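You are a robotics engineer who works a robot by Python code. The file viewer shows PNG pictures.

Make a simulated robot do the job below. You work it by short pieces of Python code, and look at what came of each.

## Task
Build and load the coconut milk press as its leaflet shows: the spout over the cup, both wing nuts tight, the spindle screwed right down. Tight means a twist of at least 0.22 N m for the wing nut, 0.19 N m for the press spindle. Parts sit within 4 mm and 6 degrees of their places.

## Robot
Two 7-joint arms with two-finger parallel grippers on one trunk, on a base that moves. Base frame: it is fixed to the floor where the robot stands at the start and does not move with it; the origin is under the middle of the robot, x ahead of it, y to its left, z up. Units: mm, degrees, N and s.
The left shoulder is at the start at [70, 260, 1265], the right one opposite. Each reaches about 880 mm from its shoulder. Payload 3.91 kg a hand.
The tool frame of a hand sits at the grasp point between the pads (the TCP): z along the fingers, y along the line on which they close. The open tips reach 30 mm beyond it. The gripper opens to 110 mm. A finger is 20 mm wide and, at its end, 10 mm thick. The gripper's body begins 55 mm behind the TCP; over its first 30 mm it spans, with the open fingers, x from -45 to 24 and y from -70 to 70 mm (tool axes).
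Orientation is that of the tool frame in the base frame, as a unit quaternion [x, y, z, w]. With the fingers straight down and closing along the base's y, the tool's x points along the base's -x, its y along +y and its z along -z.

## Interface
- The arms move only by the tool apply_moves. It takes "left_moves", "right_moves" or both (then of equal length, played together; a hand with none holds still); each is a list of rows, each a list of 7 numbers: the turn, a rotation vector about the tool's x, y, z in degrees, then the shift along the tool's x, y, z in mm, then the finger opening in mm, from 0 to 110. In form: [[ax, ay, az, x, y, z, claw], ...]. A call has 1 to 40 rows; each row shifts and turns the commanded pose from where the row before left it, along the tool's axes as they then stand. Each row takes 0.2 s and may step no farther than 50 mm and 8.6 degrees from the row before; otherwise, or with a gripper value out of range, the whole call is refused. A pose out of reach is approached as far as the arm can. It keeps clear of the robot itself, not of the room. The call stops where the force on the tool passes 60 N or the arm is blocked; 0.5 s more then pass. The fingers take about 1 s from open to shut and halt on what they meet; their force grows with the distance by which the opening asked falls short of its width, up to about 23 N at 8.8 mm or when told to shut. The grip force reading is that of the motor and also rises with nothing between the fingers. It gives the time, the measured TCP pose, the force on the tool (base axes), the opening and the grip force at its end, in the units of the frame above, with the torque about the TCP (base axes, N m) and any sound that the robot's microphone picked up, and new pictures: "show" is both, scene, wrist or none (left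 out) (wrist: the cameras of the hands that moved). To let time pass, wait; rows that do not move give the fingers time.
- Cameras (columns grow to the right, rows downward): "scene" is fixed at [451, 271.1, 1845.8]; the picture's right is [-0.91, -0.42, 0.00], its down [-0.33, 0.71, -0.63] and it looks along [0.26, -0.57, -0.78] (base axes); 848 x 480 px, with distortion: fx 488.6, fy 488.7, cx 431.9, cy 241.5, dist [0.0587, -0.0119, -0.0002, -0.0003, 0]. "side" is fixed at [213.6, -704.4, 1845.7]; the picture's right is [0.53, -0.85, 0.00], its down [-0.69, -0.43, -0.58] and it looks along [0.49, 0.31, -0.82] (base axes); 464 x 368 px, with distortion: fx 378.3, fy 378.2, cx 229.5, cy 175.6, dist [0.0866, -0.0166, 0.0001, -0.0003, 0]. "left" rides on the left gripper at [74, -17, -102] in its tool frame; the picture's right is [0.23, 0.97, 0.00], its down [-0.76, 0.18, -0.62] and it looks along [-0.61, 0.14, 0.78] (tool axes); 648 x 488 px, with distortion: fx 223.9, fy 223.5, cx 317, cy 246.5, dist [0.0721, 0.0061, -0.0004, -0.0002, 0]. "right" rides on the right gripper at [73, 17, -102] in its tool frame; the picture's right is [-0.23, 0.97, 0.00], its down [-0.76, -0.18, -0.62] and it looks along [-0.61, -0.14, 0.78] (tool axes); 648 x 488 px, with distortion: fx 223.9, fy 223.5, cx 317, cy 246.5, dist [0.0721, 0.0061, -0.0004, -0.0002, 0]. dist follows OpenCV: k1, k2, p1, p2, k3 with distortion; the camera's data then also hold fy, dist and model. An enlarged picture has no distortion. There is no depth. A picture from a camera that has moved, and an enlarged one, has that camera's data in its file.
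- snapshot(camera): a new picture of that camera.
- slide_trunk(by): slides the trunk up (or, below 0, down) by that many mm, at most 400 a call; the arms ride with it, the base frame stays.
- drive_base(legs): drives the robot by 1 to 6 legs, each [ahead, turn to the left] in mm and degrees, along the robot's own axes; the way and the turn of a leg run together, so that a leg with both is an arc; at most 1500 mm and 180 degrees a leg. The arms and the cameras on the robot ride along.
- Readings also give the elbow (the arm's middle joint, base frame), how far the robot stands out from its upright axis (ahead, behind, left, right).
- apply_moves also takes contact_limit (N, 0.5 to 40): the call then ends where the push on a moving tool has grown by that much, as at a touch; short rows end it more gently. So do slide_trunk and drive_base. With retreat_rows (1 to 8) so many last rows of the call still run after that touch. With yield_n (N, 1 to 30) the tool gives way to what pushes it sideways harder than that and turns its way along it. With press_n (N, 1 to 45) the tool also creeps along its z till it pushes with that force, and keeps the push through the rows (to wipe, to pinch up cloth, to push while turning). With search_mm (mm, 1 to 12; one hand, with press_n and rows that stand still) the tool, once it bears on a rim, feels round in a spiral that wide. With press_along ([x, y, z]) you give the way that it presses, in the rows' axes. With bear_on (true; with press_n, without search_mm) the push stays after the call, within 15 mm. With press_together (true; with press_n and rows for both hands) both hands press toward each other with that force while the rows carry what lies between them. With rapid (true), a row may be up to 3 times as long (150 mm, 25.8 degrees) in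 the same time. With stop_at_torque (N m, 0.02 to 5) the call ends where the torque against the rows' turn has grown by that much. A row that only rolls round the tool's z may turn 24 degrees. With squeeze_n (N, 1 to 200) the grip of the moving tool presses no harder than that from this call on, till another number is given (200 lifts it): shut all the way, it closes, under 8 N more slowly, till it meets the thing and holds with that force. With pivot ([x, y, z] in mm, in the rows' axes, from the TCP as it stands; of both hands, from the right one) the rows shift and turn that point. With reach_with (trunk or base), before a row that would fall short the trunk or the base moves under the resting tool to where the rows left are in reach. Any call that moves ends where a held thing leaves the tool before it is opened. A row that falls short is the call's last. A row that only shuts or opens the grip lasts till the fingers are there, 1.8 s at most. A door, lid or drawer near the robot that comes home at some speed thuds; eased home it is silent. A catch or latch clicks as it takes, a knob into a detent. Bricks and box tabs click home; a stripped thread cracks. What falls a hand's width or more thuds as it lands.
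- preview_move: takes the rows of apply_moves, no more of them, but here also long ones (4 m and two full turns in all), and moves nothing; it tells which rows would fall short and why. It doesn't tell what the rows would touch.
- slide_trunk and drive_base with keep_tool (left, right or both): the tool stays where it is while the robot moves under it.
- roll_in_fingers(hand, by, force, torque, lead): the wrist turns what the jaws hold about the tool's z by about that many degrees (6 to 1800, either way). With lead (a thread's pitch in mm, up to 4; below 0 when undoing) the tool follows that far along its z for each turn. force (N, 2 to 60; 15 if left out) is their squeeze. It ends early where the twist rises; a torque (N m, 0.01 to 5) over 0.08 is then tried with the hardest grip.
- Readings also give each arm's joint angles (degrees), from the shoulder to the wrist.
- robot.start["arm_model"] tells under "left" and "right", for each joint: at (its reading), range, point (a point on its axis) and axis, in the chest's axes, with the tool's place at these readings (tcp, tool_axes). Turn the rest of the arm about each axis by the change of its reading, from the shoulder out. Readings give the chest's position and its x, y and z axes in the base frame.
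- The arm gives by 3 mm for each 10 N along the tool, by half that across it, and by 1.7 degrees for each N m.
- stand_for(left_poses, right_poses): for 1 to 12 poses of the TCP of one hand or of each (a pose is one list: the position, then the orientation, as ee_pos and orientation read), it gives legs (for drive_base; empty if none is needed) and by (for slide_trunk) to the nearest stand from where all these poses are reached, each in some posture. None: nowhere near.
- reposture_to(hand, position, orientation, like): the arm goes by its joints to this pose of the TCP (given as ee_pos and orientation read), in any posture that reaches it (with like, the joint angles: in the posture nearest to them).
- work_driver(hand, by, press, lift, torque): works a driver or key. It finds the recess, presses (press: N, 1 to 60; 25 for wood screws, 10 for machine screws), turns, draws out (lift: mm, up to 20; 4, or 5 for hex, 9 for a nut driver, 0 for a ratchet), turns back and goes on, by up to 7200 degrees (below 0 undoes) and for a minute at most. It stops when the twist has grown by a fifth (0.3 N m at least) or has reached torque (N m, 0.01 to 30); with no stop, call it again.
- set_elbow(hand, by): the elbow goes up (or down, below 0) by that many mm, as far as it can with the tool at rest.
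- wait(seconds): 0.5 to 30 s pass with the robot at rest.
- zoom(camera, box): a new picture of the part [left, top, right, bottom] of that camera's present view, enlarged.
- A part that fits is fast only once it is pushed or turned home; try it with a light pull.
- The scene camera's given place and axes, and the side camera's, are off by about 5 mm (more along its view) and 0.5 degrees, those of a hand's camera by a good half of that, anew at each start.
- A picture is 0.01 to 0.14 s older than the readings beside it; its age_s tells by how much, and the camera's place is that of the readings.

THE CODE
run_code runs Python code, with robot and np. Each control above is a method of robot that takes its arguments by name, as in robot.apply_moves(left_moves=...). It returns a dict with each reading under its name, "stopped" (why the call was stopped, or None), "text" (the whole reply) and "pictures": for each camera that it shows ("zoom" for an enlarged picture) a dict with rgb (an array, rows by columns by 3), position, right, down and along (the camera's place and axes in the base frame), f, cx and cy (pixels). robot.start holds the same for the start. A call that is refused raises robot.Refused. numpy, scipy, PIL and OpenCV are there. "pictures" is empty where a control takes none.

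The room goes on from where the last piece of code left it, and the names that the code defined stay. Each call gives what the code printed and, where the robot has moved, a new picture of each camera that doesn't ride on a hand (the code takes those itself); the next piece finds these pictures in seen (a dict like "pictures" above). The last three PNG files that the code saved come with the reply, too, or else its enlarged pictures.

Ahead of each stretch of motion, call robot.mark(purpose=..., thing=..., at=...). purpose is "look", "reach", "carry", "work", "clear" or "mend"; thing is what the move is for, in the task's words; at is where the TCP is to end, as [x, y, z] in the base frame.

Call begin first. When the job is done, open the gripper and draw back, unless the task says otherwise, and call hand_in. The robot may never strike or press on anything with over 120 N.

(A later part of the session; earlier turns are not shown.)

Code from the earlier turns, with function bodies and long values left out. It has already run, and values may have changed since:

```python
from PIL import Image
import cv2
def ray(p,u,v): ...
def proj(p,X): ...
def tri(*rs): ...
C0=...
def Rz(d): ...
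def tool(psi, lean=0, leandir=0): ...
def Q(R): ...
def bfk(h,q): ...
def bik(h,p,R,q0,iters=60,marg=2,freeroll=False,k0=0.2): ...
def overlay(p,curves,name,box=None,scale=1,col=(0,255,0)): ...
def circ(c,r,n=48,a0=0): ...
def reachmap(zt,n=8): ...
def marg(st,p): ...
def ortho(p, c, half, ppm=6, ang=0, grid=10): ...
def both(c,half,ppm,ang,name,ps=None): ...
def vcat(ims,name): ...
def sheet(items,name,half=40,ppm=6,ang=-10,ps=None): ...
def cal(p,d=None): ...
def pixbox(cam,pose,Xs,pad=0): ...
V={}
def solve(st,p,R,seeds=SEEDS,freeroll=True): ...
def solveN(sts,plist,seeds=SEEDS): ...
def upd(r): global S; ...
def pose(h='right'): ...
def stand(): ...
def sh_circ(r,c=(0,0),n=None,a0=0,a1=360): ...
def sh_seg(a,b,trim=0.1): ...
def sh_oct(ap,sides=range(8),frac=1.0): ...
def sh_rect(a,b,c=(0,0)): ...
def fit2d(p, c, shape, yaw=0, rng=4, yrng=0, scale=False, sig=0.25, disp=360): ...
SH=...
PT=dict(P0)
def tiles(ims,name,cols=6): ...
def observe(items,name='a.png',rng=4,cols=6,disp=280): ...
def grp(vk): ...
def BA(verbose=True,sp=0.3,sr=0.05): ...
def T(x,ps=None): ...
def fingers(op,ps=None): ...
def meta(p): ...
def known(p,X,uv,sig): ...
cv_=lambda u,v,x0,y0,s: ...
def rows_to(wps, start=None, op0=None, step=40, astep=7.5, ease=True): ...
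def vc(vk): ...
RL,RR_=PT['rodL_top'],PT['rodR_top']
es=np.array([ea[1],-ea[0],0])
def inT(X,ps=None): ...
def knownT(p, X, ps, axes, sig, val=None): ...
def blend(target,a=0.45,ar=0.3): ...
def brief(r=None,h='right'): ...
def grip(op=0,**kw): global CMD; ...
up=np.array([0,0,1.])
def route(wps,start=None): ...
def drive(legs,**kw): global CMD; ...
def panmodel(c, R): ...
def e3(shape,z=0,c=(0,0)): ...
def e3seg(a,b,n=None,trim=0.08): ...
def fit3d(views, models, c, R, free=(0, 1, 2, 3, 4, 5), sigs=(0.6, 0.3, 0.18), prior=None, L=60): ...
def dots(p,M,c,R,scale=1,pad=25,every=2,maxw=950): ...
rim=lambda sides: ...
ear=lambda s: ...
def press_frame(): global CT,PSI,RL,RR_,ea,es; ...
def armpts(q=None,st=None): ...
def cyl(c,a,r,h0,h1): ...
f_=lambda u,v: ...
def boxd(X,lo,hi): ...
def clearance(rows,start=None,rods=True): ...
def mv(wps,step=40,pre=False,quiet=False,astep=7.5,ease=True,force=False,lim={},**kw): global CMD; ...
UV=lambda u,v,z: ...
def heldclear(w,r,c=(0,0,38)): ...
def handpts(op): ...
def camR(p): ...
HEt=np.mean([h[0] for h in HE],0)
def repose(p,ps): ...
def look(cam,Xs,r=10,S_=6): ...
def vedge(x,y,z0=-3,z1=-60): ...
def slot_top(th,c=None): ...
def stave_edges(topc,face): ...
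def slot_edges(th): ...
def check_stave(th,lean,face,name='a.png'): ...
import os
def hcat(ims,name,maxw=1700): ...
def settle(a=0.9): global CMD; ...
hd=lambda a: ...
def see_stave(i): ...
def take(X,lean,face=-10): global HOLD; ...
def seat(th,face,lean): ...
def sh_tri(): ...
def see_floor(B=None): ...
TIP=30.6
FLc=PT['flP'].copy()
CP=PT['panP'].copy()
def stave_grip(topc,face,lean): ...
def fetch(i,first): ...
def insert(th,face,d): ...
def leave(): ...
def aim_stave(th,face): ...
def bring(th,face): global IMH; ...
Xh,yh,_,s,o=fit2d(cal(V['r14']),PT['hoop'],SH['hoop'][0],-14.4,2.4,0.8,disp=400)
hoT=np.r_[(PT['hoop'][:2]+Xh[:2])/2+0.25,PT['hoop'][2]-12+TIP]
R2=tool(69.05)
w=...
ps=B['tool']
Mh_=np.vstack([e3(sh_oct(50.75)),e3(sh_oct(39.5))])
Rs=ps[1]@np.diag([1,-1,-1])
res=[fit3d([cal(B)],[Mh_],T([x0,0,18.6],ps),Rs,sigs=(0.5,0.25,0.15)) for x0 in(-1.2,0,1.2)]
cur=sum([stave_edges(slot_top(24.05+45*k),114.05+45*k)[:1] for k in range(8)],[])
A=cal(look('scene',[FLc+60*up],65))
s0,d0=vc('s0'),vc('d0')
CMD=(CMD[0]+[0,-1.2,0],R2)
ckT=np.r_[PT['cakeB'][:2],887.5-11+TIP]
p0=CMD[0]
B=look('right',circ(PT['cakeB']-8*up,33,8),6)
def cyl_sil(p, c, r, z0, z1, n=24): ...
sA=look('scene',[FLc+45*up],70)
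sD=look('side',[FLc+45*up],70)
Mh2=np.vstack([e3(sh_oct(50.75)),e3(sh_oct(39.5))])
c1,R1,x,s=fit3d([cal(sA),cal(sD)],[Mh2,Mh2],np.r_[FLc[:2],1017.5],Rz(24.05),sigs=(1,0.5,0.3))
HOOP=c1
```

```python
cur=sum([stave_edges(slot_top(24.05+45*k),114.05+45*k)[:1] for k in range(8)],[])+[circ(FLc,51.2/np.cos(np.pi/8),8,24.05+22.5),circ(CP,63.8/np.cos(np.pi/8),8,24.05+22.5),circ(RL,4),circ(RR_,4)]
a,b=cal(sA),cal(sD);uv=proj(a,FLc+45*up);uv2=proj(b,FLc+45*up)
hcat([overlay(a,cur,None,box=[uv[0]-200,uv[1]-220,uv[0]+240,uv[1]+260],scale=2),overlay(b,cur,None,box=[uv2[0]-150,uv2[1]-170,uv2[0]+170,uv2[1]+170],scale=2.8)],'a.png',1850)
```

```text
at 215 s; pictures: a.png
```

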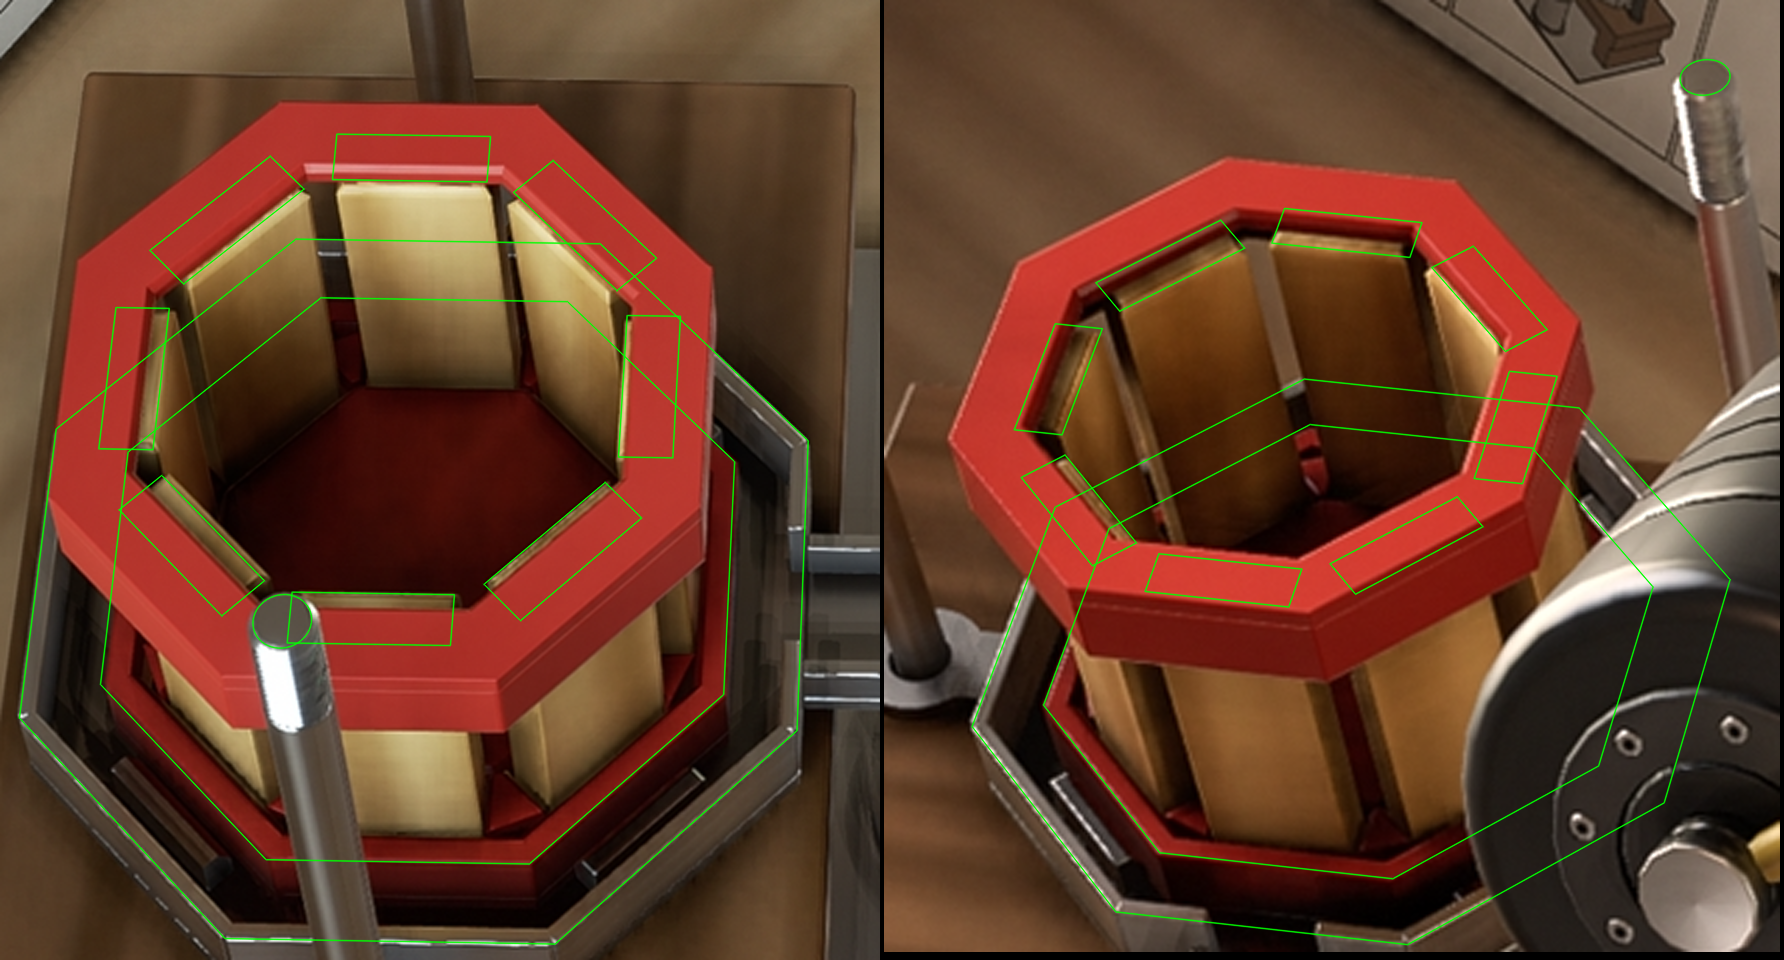

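```python
ckT=np.array([568.4,-347.7,887-11.5+TIP])
mv([(ckT+14*up,tool(24),76),(ckT,tool(24),76,7)],step=20)
grip(0,squeeze_n=12);settle(0.5);CK=pose()
dropz=1017.6+TIP+1.6
robot.mark(purpose='carry',thing='coconut cake',at=np.r_[FLc[:2],dropz].tolist())
p0=CMD[0];R2=tool(24.05)
def to_basket(first,zf=dropz+20):
    w=first+[(np.array([640,-150,1082.]),R2,0),(np.r_[FLc[:2],1082],R2,0),(np.r_[FLc[:2],zf],R2,0,12)]
    print('part to rods',heldclear(w,42,(0,0,25)));mv(w)
to_basket([(p0+[4,8,60],tool(24),0,30),(np.array([610,-240,1060.]),R2,0)])
def see_round(r,z0,z1,x0=0):
    B=look('right',np.vstack([circ(T([0,0,25]),40,8),circ(HOOP,56,8)]),4);ps=B['tool'];b=cal(B);Rs=ps[1]@np.diag([1,-1,-1])
    Xh,yh,_,s,o=fit2d(b,HOOP,SH['hoop'][0],24.1,3.2,0.6,disp=480)
    c=T([x0,0,0],ps);a=np.degrees(np.arctan2(*(HEt*[1,-1,1])[[1,0]]))
    M=np.vstack([e3(sh_circ(r,n=50,a0=a+110,a1=a+250),-z0),e3(sh_circ(r,n=50,a0=a-55,a1=a+55),-z1)])
    res=[fit3d([b],[M],T([x0+dx,0,0],ps),Rs,free=(0,2),sigs=(0.7,0.3)) for dx in(-1,1)];c1,R1,x,s=max(res,key=lambda t:t[3])
    print('hoop seen off',(Xh-HOOP)[:2],'part in hand',inT(c1,ps),'score %.2f'%s)
    ctr=T([inT(c1,ps)[0],0,30],ps);print('part - hoop',(ctr-Xh)[:2],'part - floor',(ctr-(FLc+Xh-HOOP))[:2])
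    return ctr,Xh,[o,dots(b,M,c1,R1,maxw=480)]
settle();ctr,Xh,ims=see_round(30,22,38);hcat(ims,'a.png')
```

```text
t 215.9 | pos [ 568.7 -348.6  906.4] psi 23.9 z [0.003, -0.005] | F [-0.2 -0.6  0.2] M [-0.03 -0.03  0.01] | open 75.8 grip 0.0 | q [78, 32, -121, 116, -60, -26, -14] trunk 1374.2
    stops so far: 1
    err [ 0.3 -0.9  0.3] rot [-0.31 -0.18 -0.1 ]
t 217.2 | pos [ 569.6 -348.8  905.8] psi 23.9 z [0.003, -0.005] | F [-0.5  0.5  0.8] M [ 0.   -0.03  0.01] | open 58.6 grip 10.9 | q [77, 32, -121, 116, -60, -26, -15] trunk 1374.2
    right_mean force: [0.04, 0.17, 0.35] / stops so far: 1
part to rods 37.699434180570876
   near {'rods': (35, 15)}
t 220.7 | pos [ 724.6 -100.1 1069. ] psi 23.9 z [0.001, 0.004] | F [ 0.1 -0.1 -0.7] M [-0.01 -0.01  0.03] | open 58.6 grip 11.2 | q [97, -2, -118, 65, -66, 18, -26] trunk 1377.8
    stops so far: 1
    err [-0.84 -1.24 -0.8 ] rot [ 0.25 -0.06 -0.15]
hoop seen off [-0.57 -0.77] part in hand [ 0.64  0.   -0.83] score 4.37
part - hoop [ 1.09 -3.3 ] part - floor [ 0.51 -0.56]
at 221 s; pictures: scene, side, a.png
```

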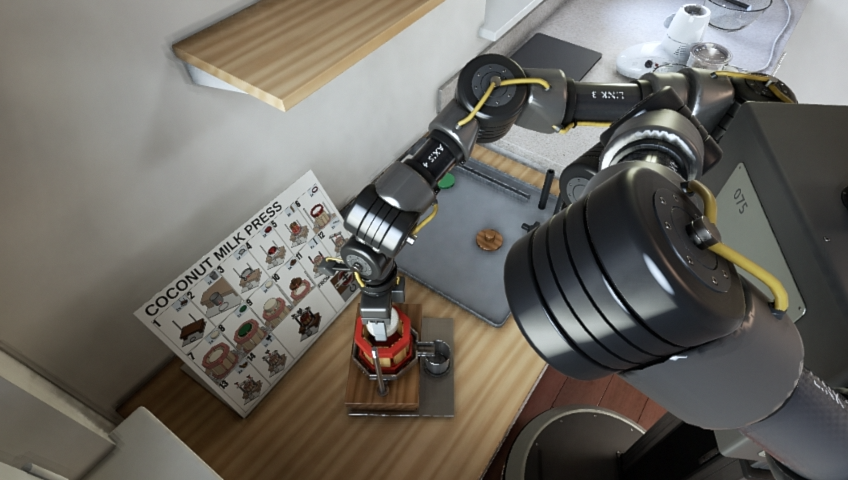

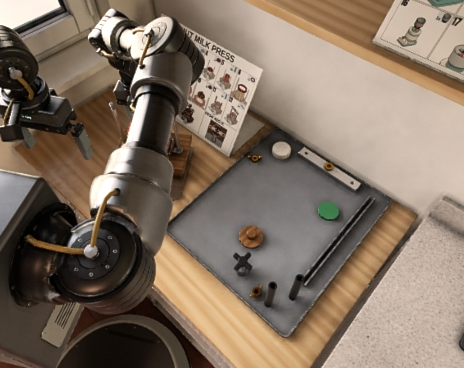

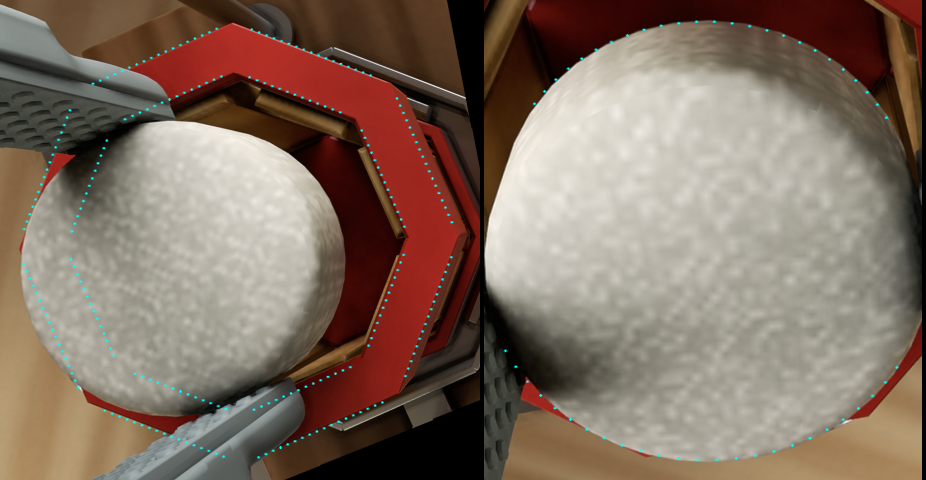

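```python
pc=CMD[0]-np.r_[0.51,-0.56,0];pc[2]=dropz
mv([(pc,R2,0,5)],contact_limit=4,ease=False)
robot.mark(purpose='mend',thing='hoop',at=(pc+6.6*hd(-68)).tolist())
CMD=(np.r_[pc[:2],CMD[0][2]],CMD[1])
mv([(CMD[0]+6.6*hd(-68),R2,0,2)],contact_limit=4,ease=False)
def hoop_fixed():
    sA=cal(look('scene',[FLc+70*up],62));X,y,_,s,o=fit2d(sA,np.r_[FLc[:2],1017.6],SH['hoop'][0],24.1,4,1,disp=480);print('hoop - floor (scene)',X-FLc,y);return X,o
HOOP,o=hoop_fixed();ctr,Xh,ims=see_round(30,22,38);hcat([o]+ims,'a.png')
```

```text
near {'rods': (26, 4)}
t 221.9 | pos [ 725.1  -98.1 1050.9] psi 23.9 z [-0.001, 0.004] | F [ 0.3  0.  -0.8] M [-0.02  0.    0.  ] | open 58.6 grip 10.9 | q [95, -2, -119, 64, -65, 17, -26] trunk 1377.7
    stops so far: 1
    err [0.78 1.83 1.1 ] rot [ 0.22  0.05 -0.15]
   near {'rods': (20, 4)}
t 223.1 | pos [ 727.6 -104.9 1050.9] psi 23.9 z [-0.004, -0.009] | F [ 0.4  0.2 -0.4] M [0.03 0.   0.02] | open 58.6 grip 11.7 | q [95, -2, -120, 63, -66, 18, -27] trunk 1377.8
    stops so far: 1
    err [0.81 1.15 0.61] rot [-0.52  0.24 -0.15]
hoop - floor (scene) [-0.1   1.43 70.02] 24.04101208299802
hoop seen off [-0.02 -0.86] part in hand [ 0.6  -0.   -1.12] score 4.65
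part - hoop [ 2.57 -6.98] part - floor [ 2.47 -5.54]
at 223 s; pictures: scene, side, a.png
```

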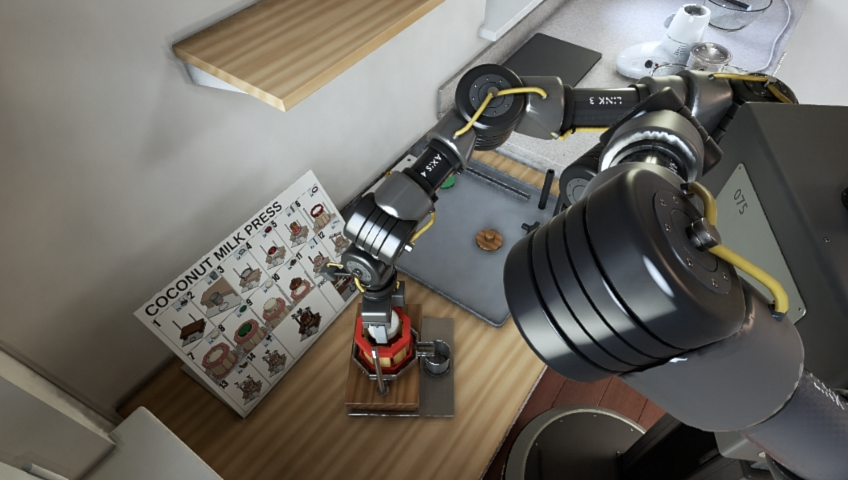

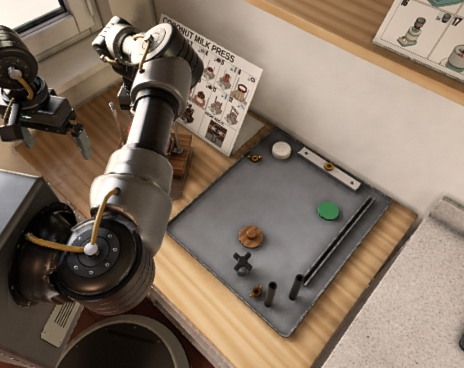

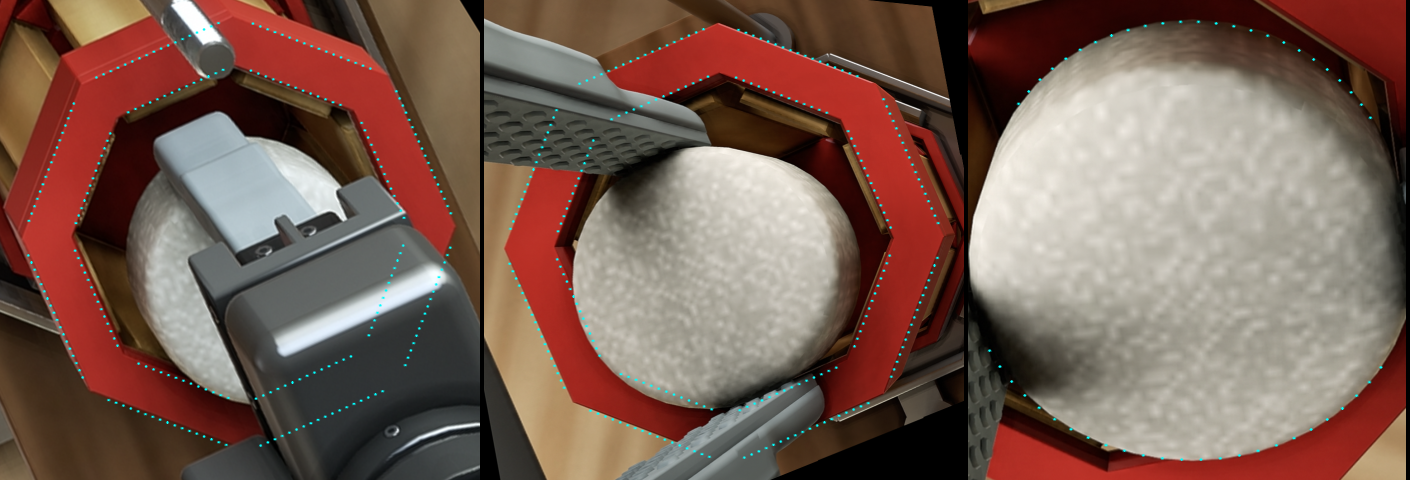

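```python
robot.mark(purpose='carry',thing='coconut cake',at=pc.tolist())
mv([(CMD[0]+[-1.9,5.7,-0.8],R2,0,3)],ease=False)
ctr,Xh,ims=see_round(30,22,38);hcat(ims,'a.png')
```

```text
near {'rods': (22, 1)}
t 223.9 | pos [ 724.3  -99.1 1049.5] psi 24.3 z [0.003, -0.005] | F [ 0.2 -1.1 -0.8] M [ 0.03  0.03 -0.03] | open 58.6 grip 10.6 | q [95, -3, -119, 63, -66, 18, -27] trunk 1377.7
    stops so far: 1
    err [-0.95  0.73 -0.27] rot [-0.31 -0.18  0.3 ]
hoop seen off [-0.02 -0.61] part in hand [ 0.61  0.   -1.08] score 4.92
part - hoop [-0.18 -0.97] part - floor [-0.29  0.46]
at 224 s; pictures: scene, side, a.png
```

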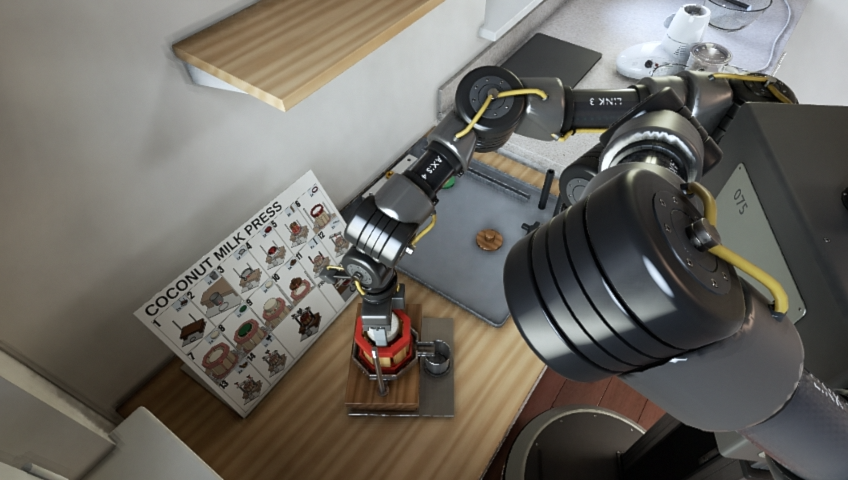

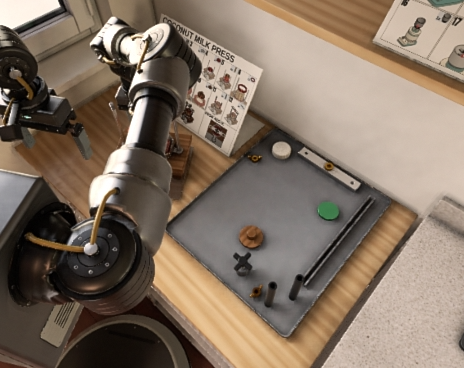

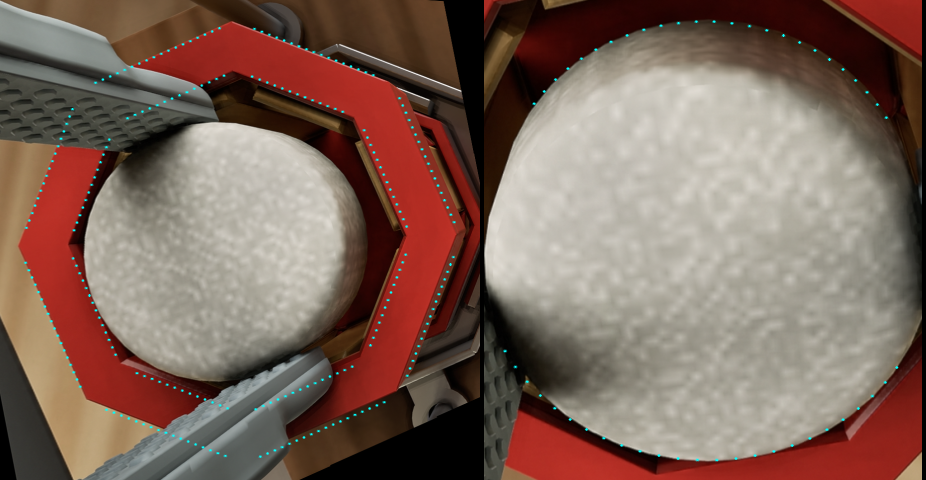

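```python
grip(74)
def in_basket(ztop,r=30,zs=3):
    c=np.r_[FLc[:2],ztop-zs];B=cal(look('right',circ(HOOP,56,8),4));A=cal(look('scene',[c,HOOP],45))
    Xh,yh,_,s,o=fit2d(B,HOOP,SH['hoop'][0],24.1,3.2,0.6);off=(Xh-HOOP)*[1,1,0]
    hcat([ortho(B,c+off,45,7,90,grid=0),ortho(A,c,45,7,90,grid=0)],'t.png');im=np.array(Image.open('t.png')).copy()
    for x0 in(0,634): cv2.circle(im,(x0+315,315),int(r*7),(0,255,0),1,cv2.LINE_AA);cv2.drawMarker(im,(x0+315,315),(0,255,0),cv2.MARKER_CROSS,12,1)
    os.remove('t.png');Image.fromarray(im).save('a.png');return B,A
B,A=in_basket(947.6+23.5)
```

```text
t 224.5 | pos [ 723.8 -100.  1049. ] psi 24.3 z [0.003, -0.005] | F [-0.3 -0.7  0.2] M [-0.01  0.02  0.03] | open 74.1 grip 0.0 | q [95, -3, -119, 63, -66, 17, -27] trunk 1377.8
    right_mean force: [-0.11, -0.29, -0.76] / stops so far: 1
at 225 s; pictures: scene, side, a.png
```

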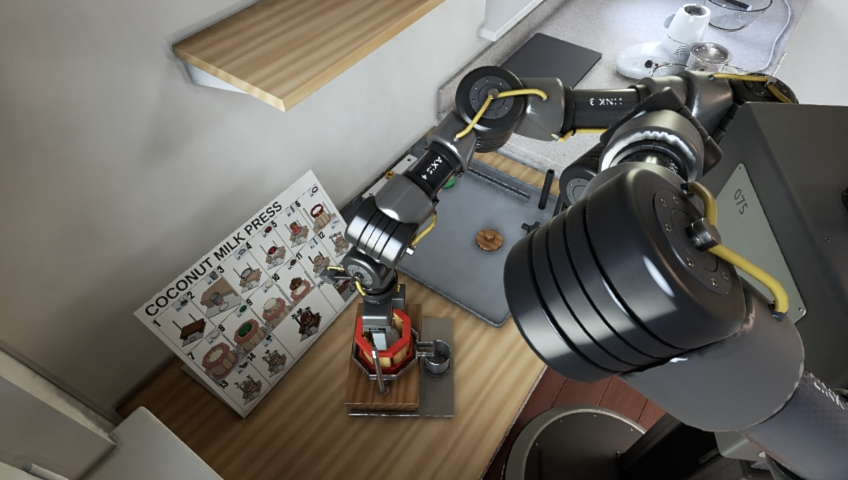

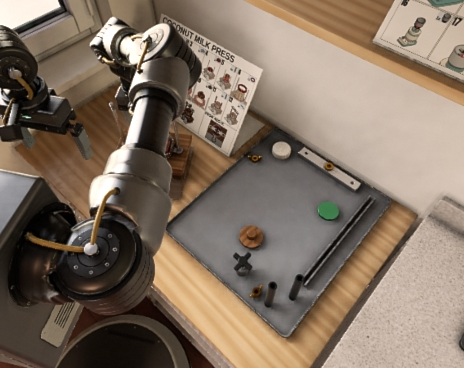

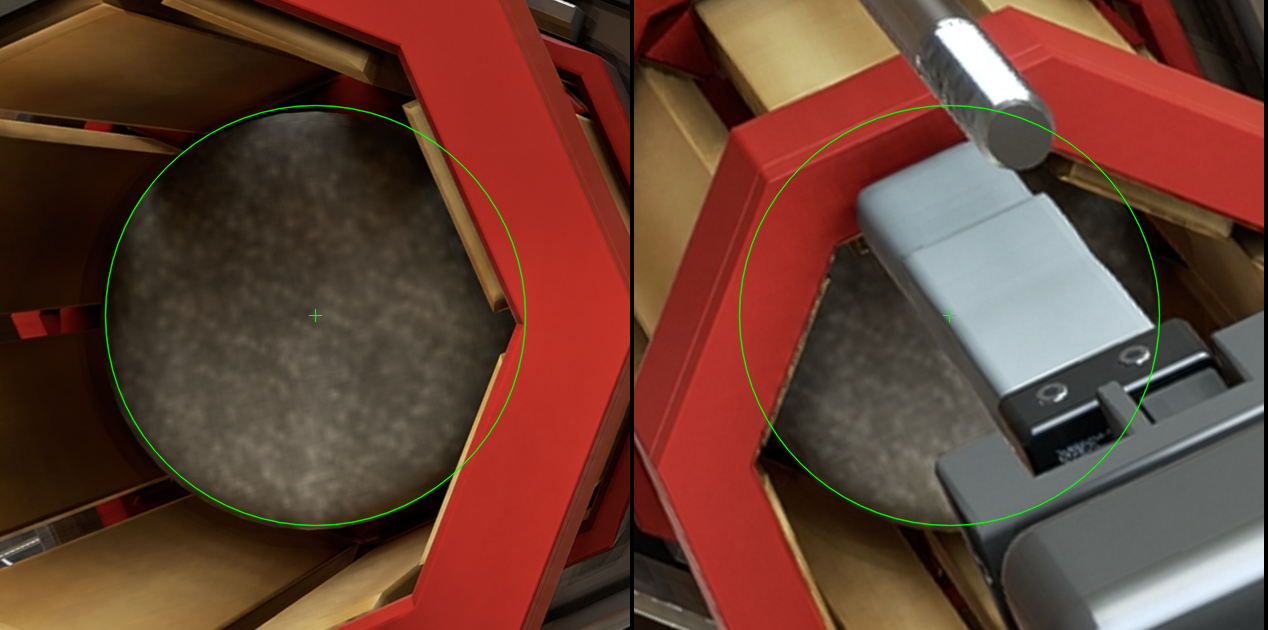

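```python
def from_basket(op,R0=None):
    p0,R0=CMD
    return [(np.r_[p0[:2],1066],R0,op,18),(np.array([645,-140,1070.]),R0,op),(np.array([655,-280,1050.]),R0,op)]
grT=np.r_[PT['green'][:2],PT['green'][2]-7+TIP]
w=from_basket(74)+[(grT+45*up,tool(10),76)]
route(w+[(grT,tool(10))])
def cake_grip(c,face,lean):
    R=tool(face,lean,face);return c-11*up+2*hd(face)*(lean>0)-R[:,2]*TIP,R
cA=np.r_[PT['cakeA'][:2]+[-0.8,0.3],887];gA,RA=cake_grip(cA,-10,25);route(w+[(gA+60*up,RA),(gA,RA)])
robot.mark(purpose='reach',thing='green disc',at=grT.tolist())
mv(w,step=45);settle()
B=look('right',circ(PT['green'],33,8),4);Xg,_,sc,s,o=fit2d(cal(B),PT['green'],sh_circ(29.3),rng=3,scale=True,disp=480);print('green off',Xg-PT['green'],sc);hcat([o],'a.png')
```

```text
every row is in reach
every row is in reach
   near {'rods': (28, 1)}
t 228.6 | pos [ 841.4 -648.9  939.4] psi 10.2 z [-0.004, 0.004] | F [-0.2 -0.6  0.4] M [-0.02  0.04 -0.01] | open 75.7 grip 0.0 | q [81, 49, -123, 48, -54, 21, -74] trunk 1379.9
    stops so far: 1
    err [-0.69 -0.24 -0.69] rot [0.21 0.25 0.21]
green off [-0.77  0.46  0.  ] 1.007412246005694
at 229 s; pictures: scene, side, a.png
```

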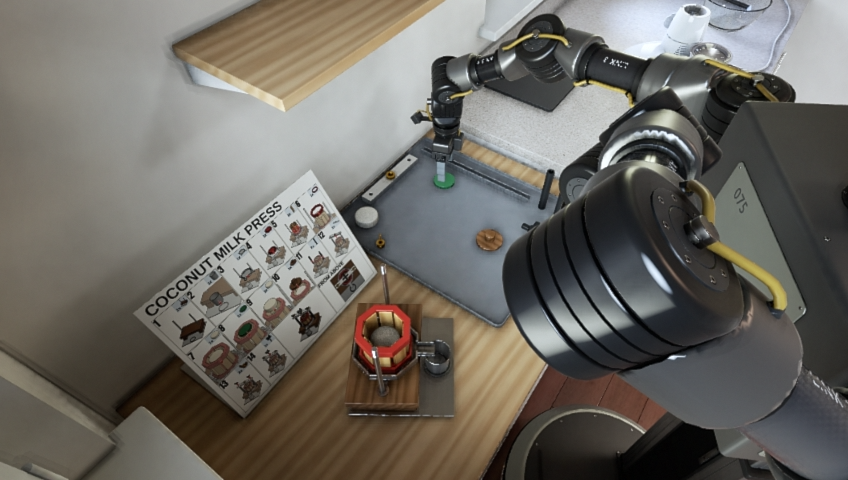

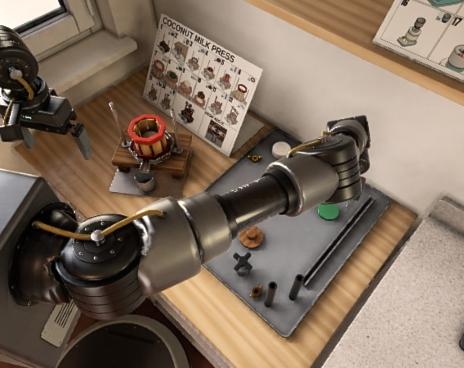

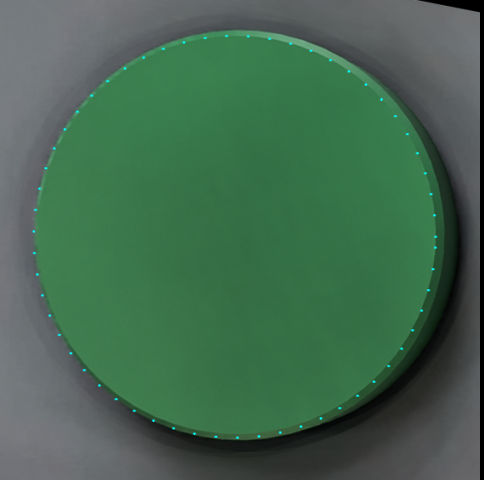

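```python
grT=np.r_[Xg[:2]+[0,0.3],PT['green'][2]-7+TIP]
mv([(grT+12*up,tool(10),74),(grT,tool(10),74,6)],step=18)
grip(0,squeeze_n=12);settle(0.5)
robot.mark(purpose='carry',thing='green disc',at=np.r_[FLc[:2],dropz].tolist())
p0=CMD[0];R2=tool(24.05)
to_basket([(p0+[-10,10,60],tool(10),0,30),(np.array([660,-290,1060.]),R2,0)],zf=dropz+8)
settle();ctr,Xh,ims=see_round(30,24.6,31.6);hcat(ims,'a.png')
```

```text
t 229.7 | pos [ 841.9 -648.4  894.9] psi 9.8 z [0.006, 0.001] | F [ 0.6  0.2 -1.1] M [-0.01 -0.01  0.  ] | open 73.5 grip 0.0 | q [74, 45, -123, 39, -49, 24, -73] trunk 1379.9
    stops so far: 1
    err [ 0.59 -0.5  -0.19] rot [ 0.03 -0.34 -0.24]
t 231.0 | pos [ 842.2 -648.   895.2] psi 9.8 z [0.004, 0.002] | F [0.  0.2 2.2] M [ 0.04 -0.01 -0.01] | open 58.7 grip 10.9 | q [73, 44, -123, 39, -49, 24, -73] trunk 1379.9
    right_mean force: [-0.09, -0.15, 0.18] / stops so far: 1
part to rods 37.699434180570435
   near {'rods': (29, 25)}
t 236.5 | pos [ 724.8  -96.6 1056.3] psi 24.2 z [0.001, -0.004] | F [ 0.3 -0.8 -1.1] M [ 0.02  0.   -0.02] | open 58.7 grip 10.9 | q [95, -3, -118, 63, -67, 17, -28] trunk 1377.6
    stops so far: 1
    err [-0.64  2.26 -1.5 ] rot [-0.22 -0.05  0.19]
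hoop seen off [-0.12  0.61] part in hand [-0.39  0.   -2.29] score 3.62
part - hoop [-1.08 -0.2 ] part - floor [-1.18  1.23]
at 236 s; pictures: scene, side, a.png
```

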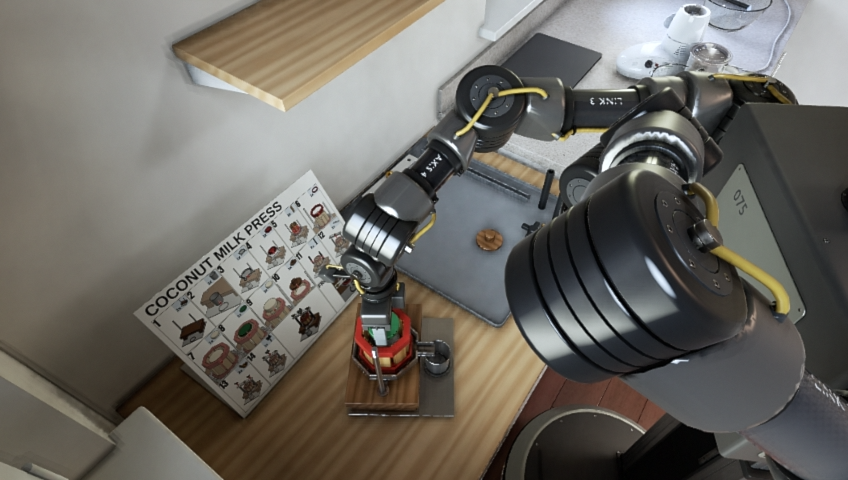

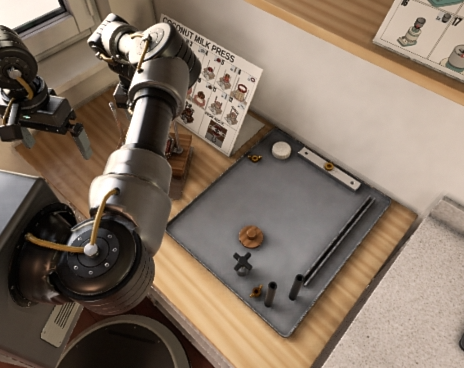

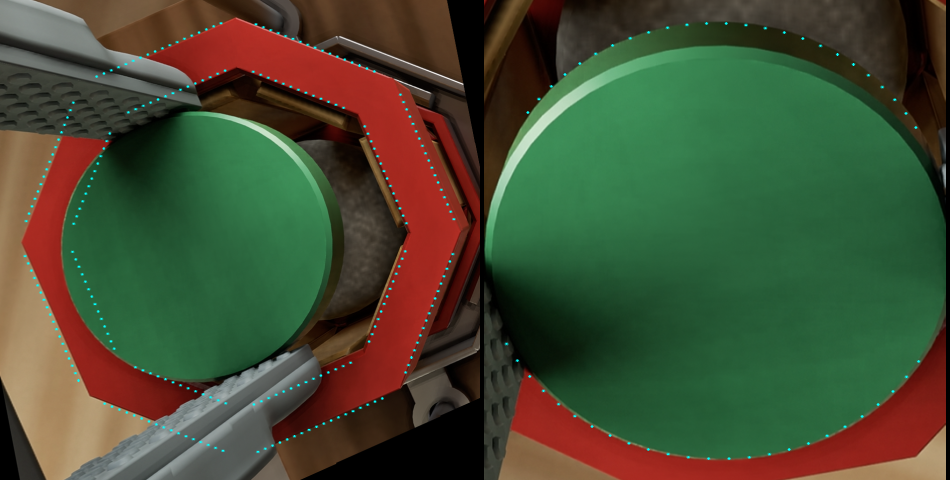

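```python
pc=CMD[0]+[1.8,-0.9,0];pc[2]=dropz
mv([(pc,R2,0,4)],contact_limit=4,ease=False)
ctr,Xh,ims=see_round(30.3,24.6,31.6)
e=(ctr-(FLc+Xh-HOOP))[:2]
if np.linalg.norm(e-[0.4,0])<1.5:
    grip(74);B,A=in_basket(947.6+23.5+9,zs=1)
```

```text
near {'rods': (26, 2)}
t 237.4 | pos [ 726.5  -97.2 1050.7] psi 24.2 z [0.001, -0.006] | F [-0.6 -0.2 -0.1] M [-0.01  0.01 -0.01] | open 58.7 grip 11.7 | q [95, -3, -118, 62, -67, 17, -28] trunk 1377.1
    stops so far: 1
    err [0.14 0.58 0.9 ] rot [-0.34 -0.07  0.19]
hoop seen off [-0.71 -0.12] part in hand [-0.93 -0.   -1.64] score 3.83
part - hoop [ 1.16 -0.93] part - floor [1.06 0.5 ]
t 238.1 | pos [ 726.2  -97.3 1050.4] psi 24.1 z [0.0, -0.002] | F [ 0.3 -0.3 -0.5] M [-0.01  0.   -0.01] | open 73.8 grip 0.1 | q [95, -3, -118, 62, -67, 17, -28] trunk 1377.1
    right_mean force: [0.24, 0.33, 0.16] / stops so far: 1
at 238 s; pictures: scene, side, a.png
```

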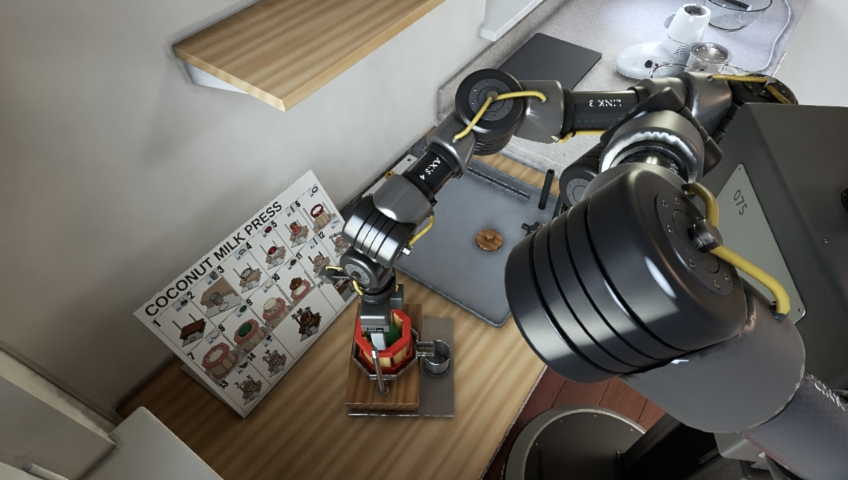

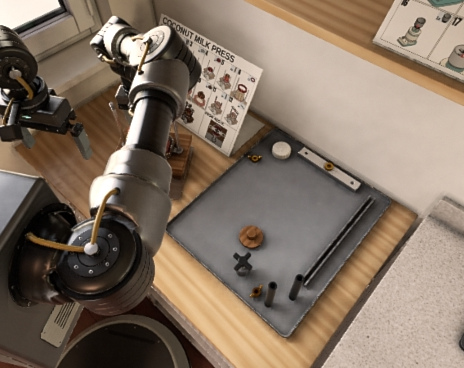

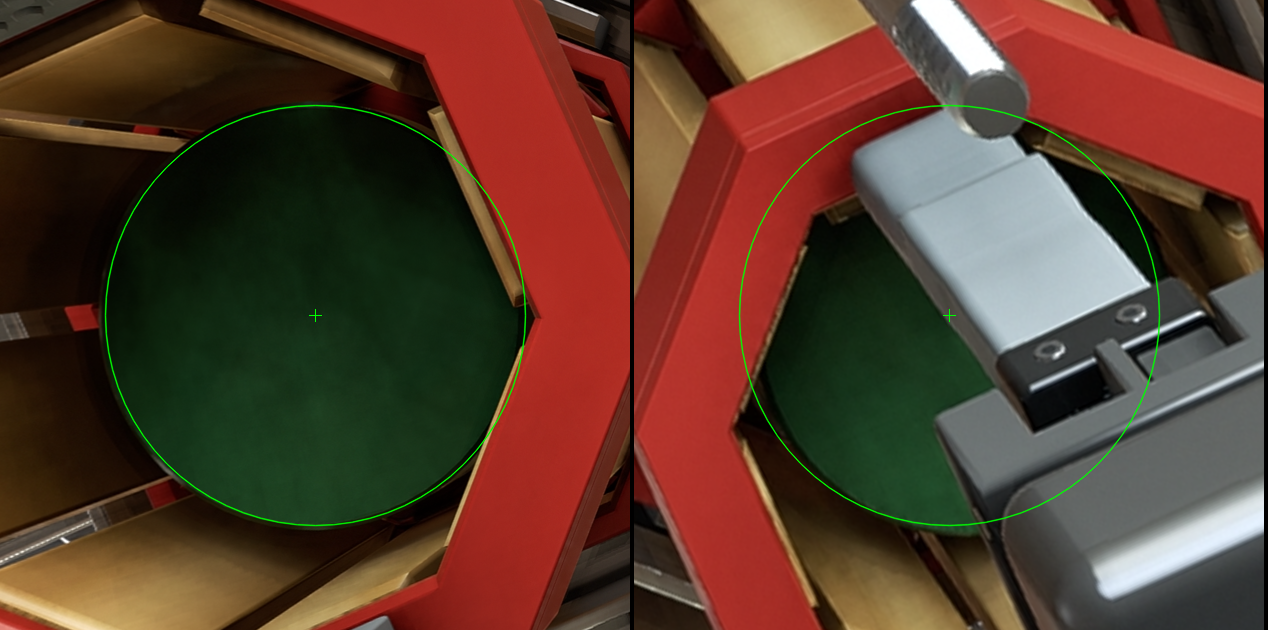

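```python
robot.mark(purpose='reach',thing='coconut cake',at=gA.tolist())
w=from_basket(74);w[-1]=(np.array([670,-285,1045.]),tool(15,10,15),74)
mv(w+[(gA+[-50,0,75],RA,76),(gA+42*up,RA,76)],step=45);settle()
B=look('right',circ(cA-8*up,34,8),6);b=cal(B)
M=cyl_sil(b,cA,30,-3,-20);res=[fit3d([b],[M],cA+[dx,dy,0],np.eye(3),free=(0,1),sigs=(0.7,0.3)) for dx,dy in((0,0),(1.5,0),(-1.5,0))];c1,R1,x,s=max(res,key=lambda t:t[3]);print('cake off',c1-cA,s)
hcat([dots(b,M,c1,R1,maxw=560)],'a.png')
```

```text
near {'rods': (28, 1)}
t 242.7 | pos [ 952.6 -428.3  944.6] psi -9.9 z [0.417, -0.073] | F [-0.4 -0.8  0.5] M [-0.01  0.02  0.  ] | open 75.7 grip 0.1 | q [81, 28, -122, 48, -42, -4, -32] trunk 1376.7
    stops so far: 1
    err [-2.45 -0.72 -1.13] rot [-0.04 -0.03  0.12]
cake off [ 1.81 -0.57  0.  ] 3.401232542905897
at 243 s; pictures: scene, side, a.png
```

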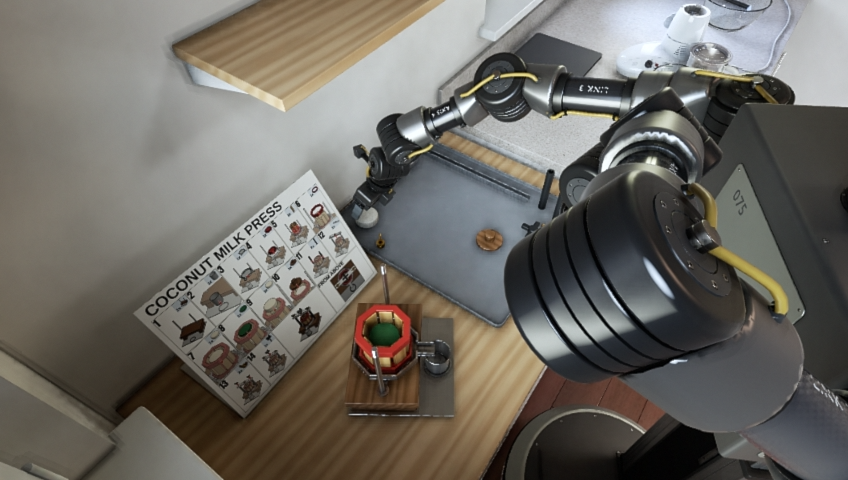

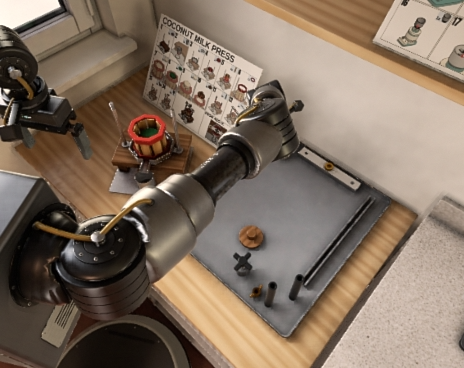

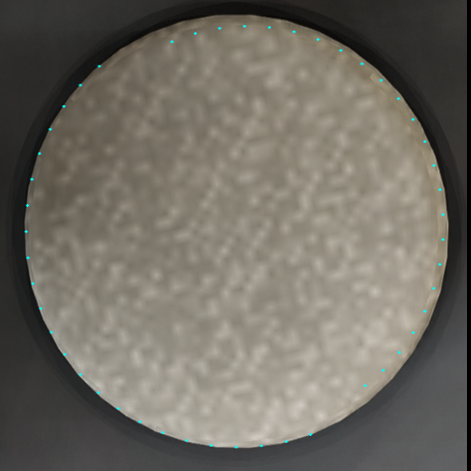

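```python
gA,RA=cake_grip(c1,-10,25)
mv([(gA+12*up,RA,74),(gA,RA,74,6)],step=16)
grip(0,squeeze_n=12);settle(0.5)
g2,R2=cake_grip(np.r_[FLc[:2]+[0.4,0],1034.5],24.05,25)
robot.mark(purpose='carry',thing='coconut cake',at=g2.tolist())
p0=CMD[0]
w=[(p0+[-12,0,50],RA,0,25),(np.array([760,-370,1030.]),tool(0,25,0),0),(np.array([645,-260,1070.]),tool(18,25,18),0),(g2+85*es+34*up,R2,0),(g2+32*up,R2,0),(g2+17*up,R2,0,8)]
print('part to rods',heldclear(w,42,(5,0,25)));mv(w);settle()
def see_lean():
    B=look('right',circ(HOOP,58,8),8);ps=B['tool'];b=cal(B)
    Xh,yh,_,s,o=fit2d(b,HOOP,SH['hoop'][0],24.1,3.2,0.6,disp=480)
    tT=(np.r_[FLc[:2]+[0.4,0],1034.5]-g2)@R2;c=T(tT,ps)
    X,_,sc,s,o2=fit2d(b,c-3*up,sh_circ(30.1),rng=3,disp=480,scale=True)
    print('hoop seen off',(Xh-HOOP)[:2],'cake in hand off',X-(c-3*up),'scale',sc);e=(X-(FLc+Xh-HOOP))[:2];print('cake - floor',e)
    hcat([o,o2],'a.png');return e
e=see_lean()
```

```text
t 244.7 | pos [ 957.8 -428.5  902.7] psi -9.9 z [0.415, -0.073] | F [-0.9  0.1 -0.8] M [-0.02 -0.01 -0.04] | open 73.7 grip 0.0 | q [74, 23, -123, 34, -39, 1, -35] trunk 1376.7
    stops so far: 1
    err [ 0.94 -0.36 -1.03] rot [-0.04  0.08  0.12]
t 246.0 | pos [ 957.9 -428.4  902.8] psi -10.1 z [0.415, -0.072] | F [-0.4  0.   0.3] M [ 0.   -0.05  0.01] | open 59.0 grip 10.3 | q [74, 22, -123, 34, -39, 1, -35] trunk 1376.7
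    right_mean force: [0.17, 0.05, 0.17] / stops so far: 1
part to rods 38.05583887491126
   near {'rods': (34, 21)}
t 251.1 | pos [ 718.6 -101.6 1068. ] psi 24.0 z [0.381, 0.171] | F [-0.1 -0.1 -0.2] M [0.03 0.04 0.01] | open 58.8 grip 11.8 | q [96, 6, -113, 92, -63, -18, -10] trunk 1373.5
    stops so far: 1
    err [ 2.74  1.71 -0.23] rot [-0.06  0.3  -0.04]
hoop seen off [-0.1   0.41] cake in hand off [-1.5  -0.91  0.  ] scale 1.000766723939282
cake - floor [1.08 0.28]
at 251 s; pictures: scene, side, a.png
```

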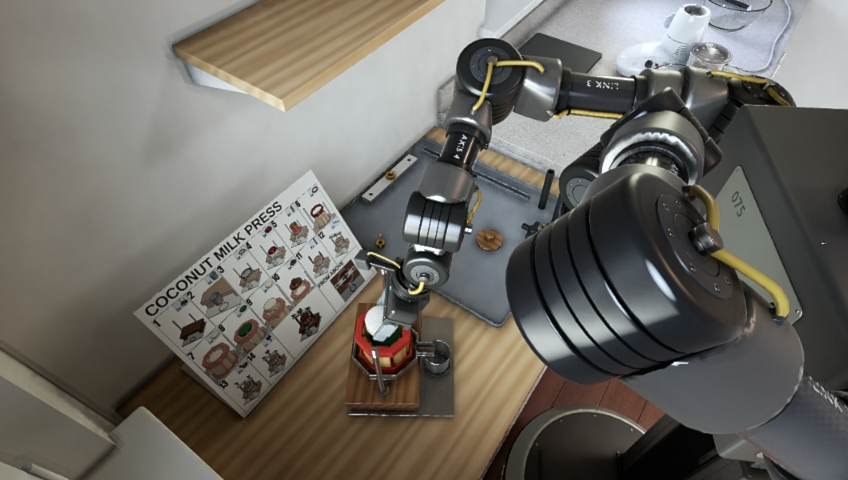

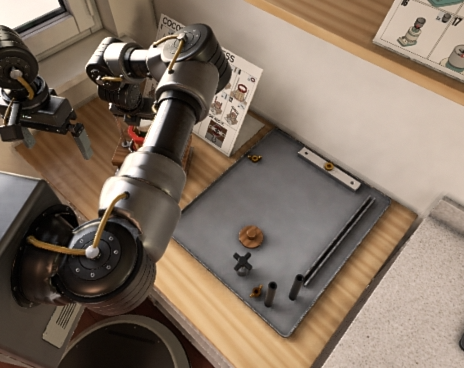

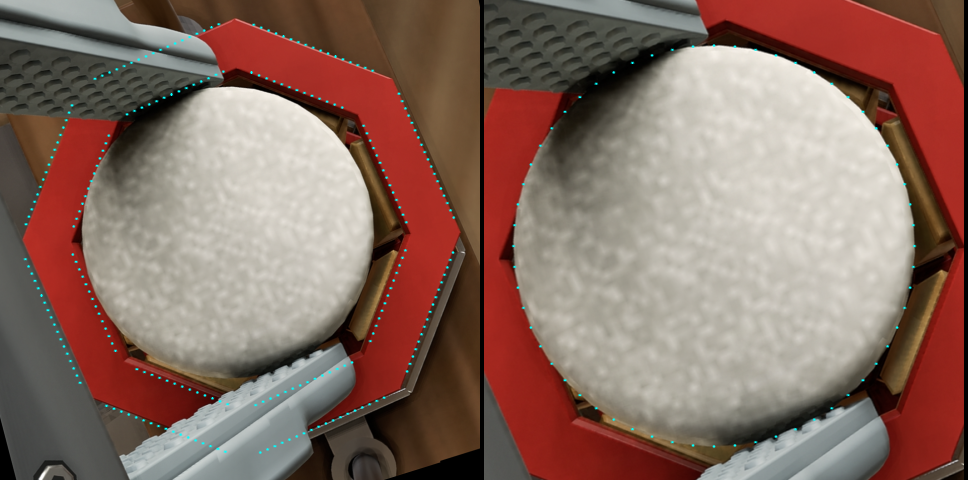

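```python
pc=CMD[0]+[-0.6,-0.3,0];pc[2]=g2[2]
mv([(pc,R2,0,5)],contact_limit=4,ease=False)
e=see_lean();assert np.linalg.norm(e-[0.4,0])<2
grip(74);B,A=in_basket(1005)
knT=np.r_[PT['knob'][:2],PT['knob'][2]-16+TIP]
robot.mark(purpose='reach',thing='follower',at=knT.tolist())
p0=CMD[0]
mv([(p0+16*up+6*es,R2,74,16),(p0+80*es+22*up,R2,60),(np.array([645,-280,1040.]),tool(24,10,24),44),(knT+45*up,tool(24),44)],step=45);settle()
B=look('right',circ(PT['knob']-20*up,36,8),6);b=cal(B)
Xk,_,sc,s,o=fit2d(b,PT['knob'],sh_circ(12.1),rng=2.4,disp=400);Xd,_,sc,s,o2=fit2d(b,PT['knob']-21.5*up,sh_circ(33.2),rng=2.4,scale=True,disp=400);print('knob off',Xk-PT['knob'],'disc off',Xd-PT['knob'],sc)
A=look('scene',[FLc+60*up],55);D=look('side',[FLc+60*up],55);hcat([o,o2,A['rgb'],D['rgb']],'b.png')
```

```text
near {'rods': (30, 4)}
t 252.3 | pos [ 716.7 -103.4 1051.5] psi 24.0 z [0.387, 0.172] | F [-0.6 -0.6 -0.8] M [-0.03  0.02  0.02] | open 58.8 grip 11.2 | q [95, 6, -114, 91, -62, -21, -11] trunk 1373.5
    stops so far: 1
    err [-0.77 -1.41  0.27] rot [ 0.01 -0.03 -0.05]
hoop seen off [-0.35 -0.1 ] cake in hand off [-1.44 -0.87  0.  ] scale 1.0000296002972857
cake - floor [ 0.86 -1.15]
t 253.1 | pos [ 719.2 -103.3 1051.6] psi 24.0 z [0.387, 0.172] | F [-0.5 -0.9 -0.3] M [-0.01  0.01 -0.01] | open 73.8 grip 0.0 | q [95, 6, -114, 91, -62, -20, -11] trunk 1373.5
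    right_mean force: [0.07, -0.12, -0.38] / stops so far: 1
   near {'rods': (27, 2)}
t 256.6 | pos [ 649.1 -500.3  952.1] psi 23.9 z [0.001, -0.004] | F [0. 1. 1.] M [-0.01 -0.02  0.01] | open 44.2 grip 0.1 | q [88, 58, -125, 113, -56, -14, -44] trunk 1375.4
    stops so far: 1
    err [-0.89 -0.41 -1.64] rot [-0.22 -0.05 -0.1 ]
knob off [-0.44 -0.41  0.  ] disc off [ -0.66  -0.42 -21.5 ] 1.0028748490746144
at 257 s; pictures: scene, side, a.png, b.png
```

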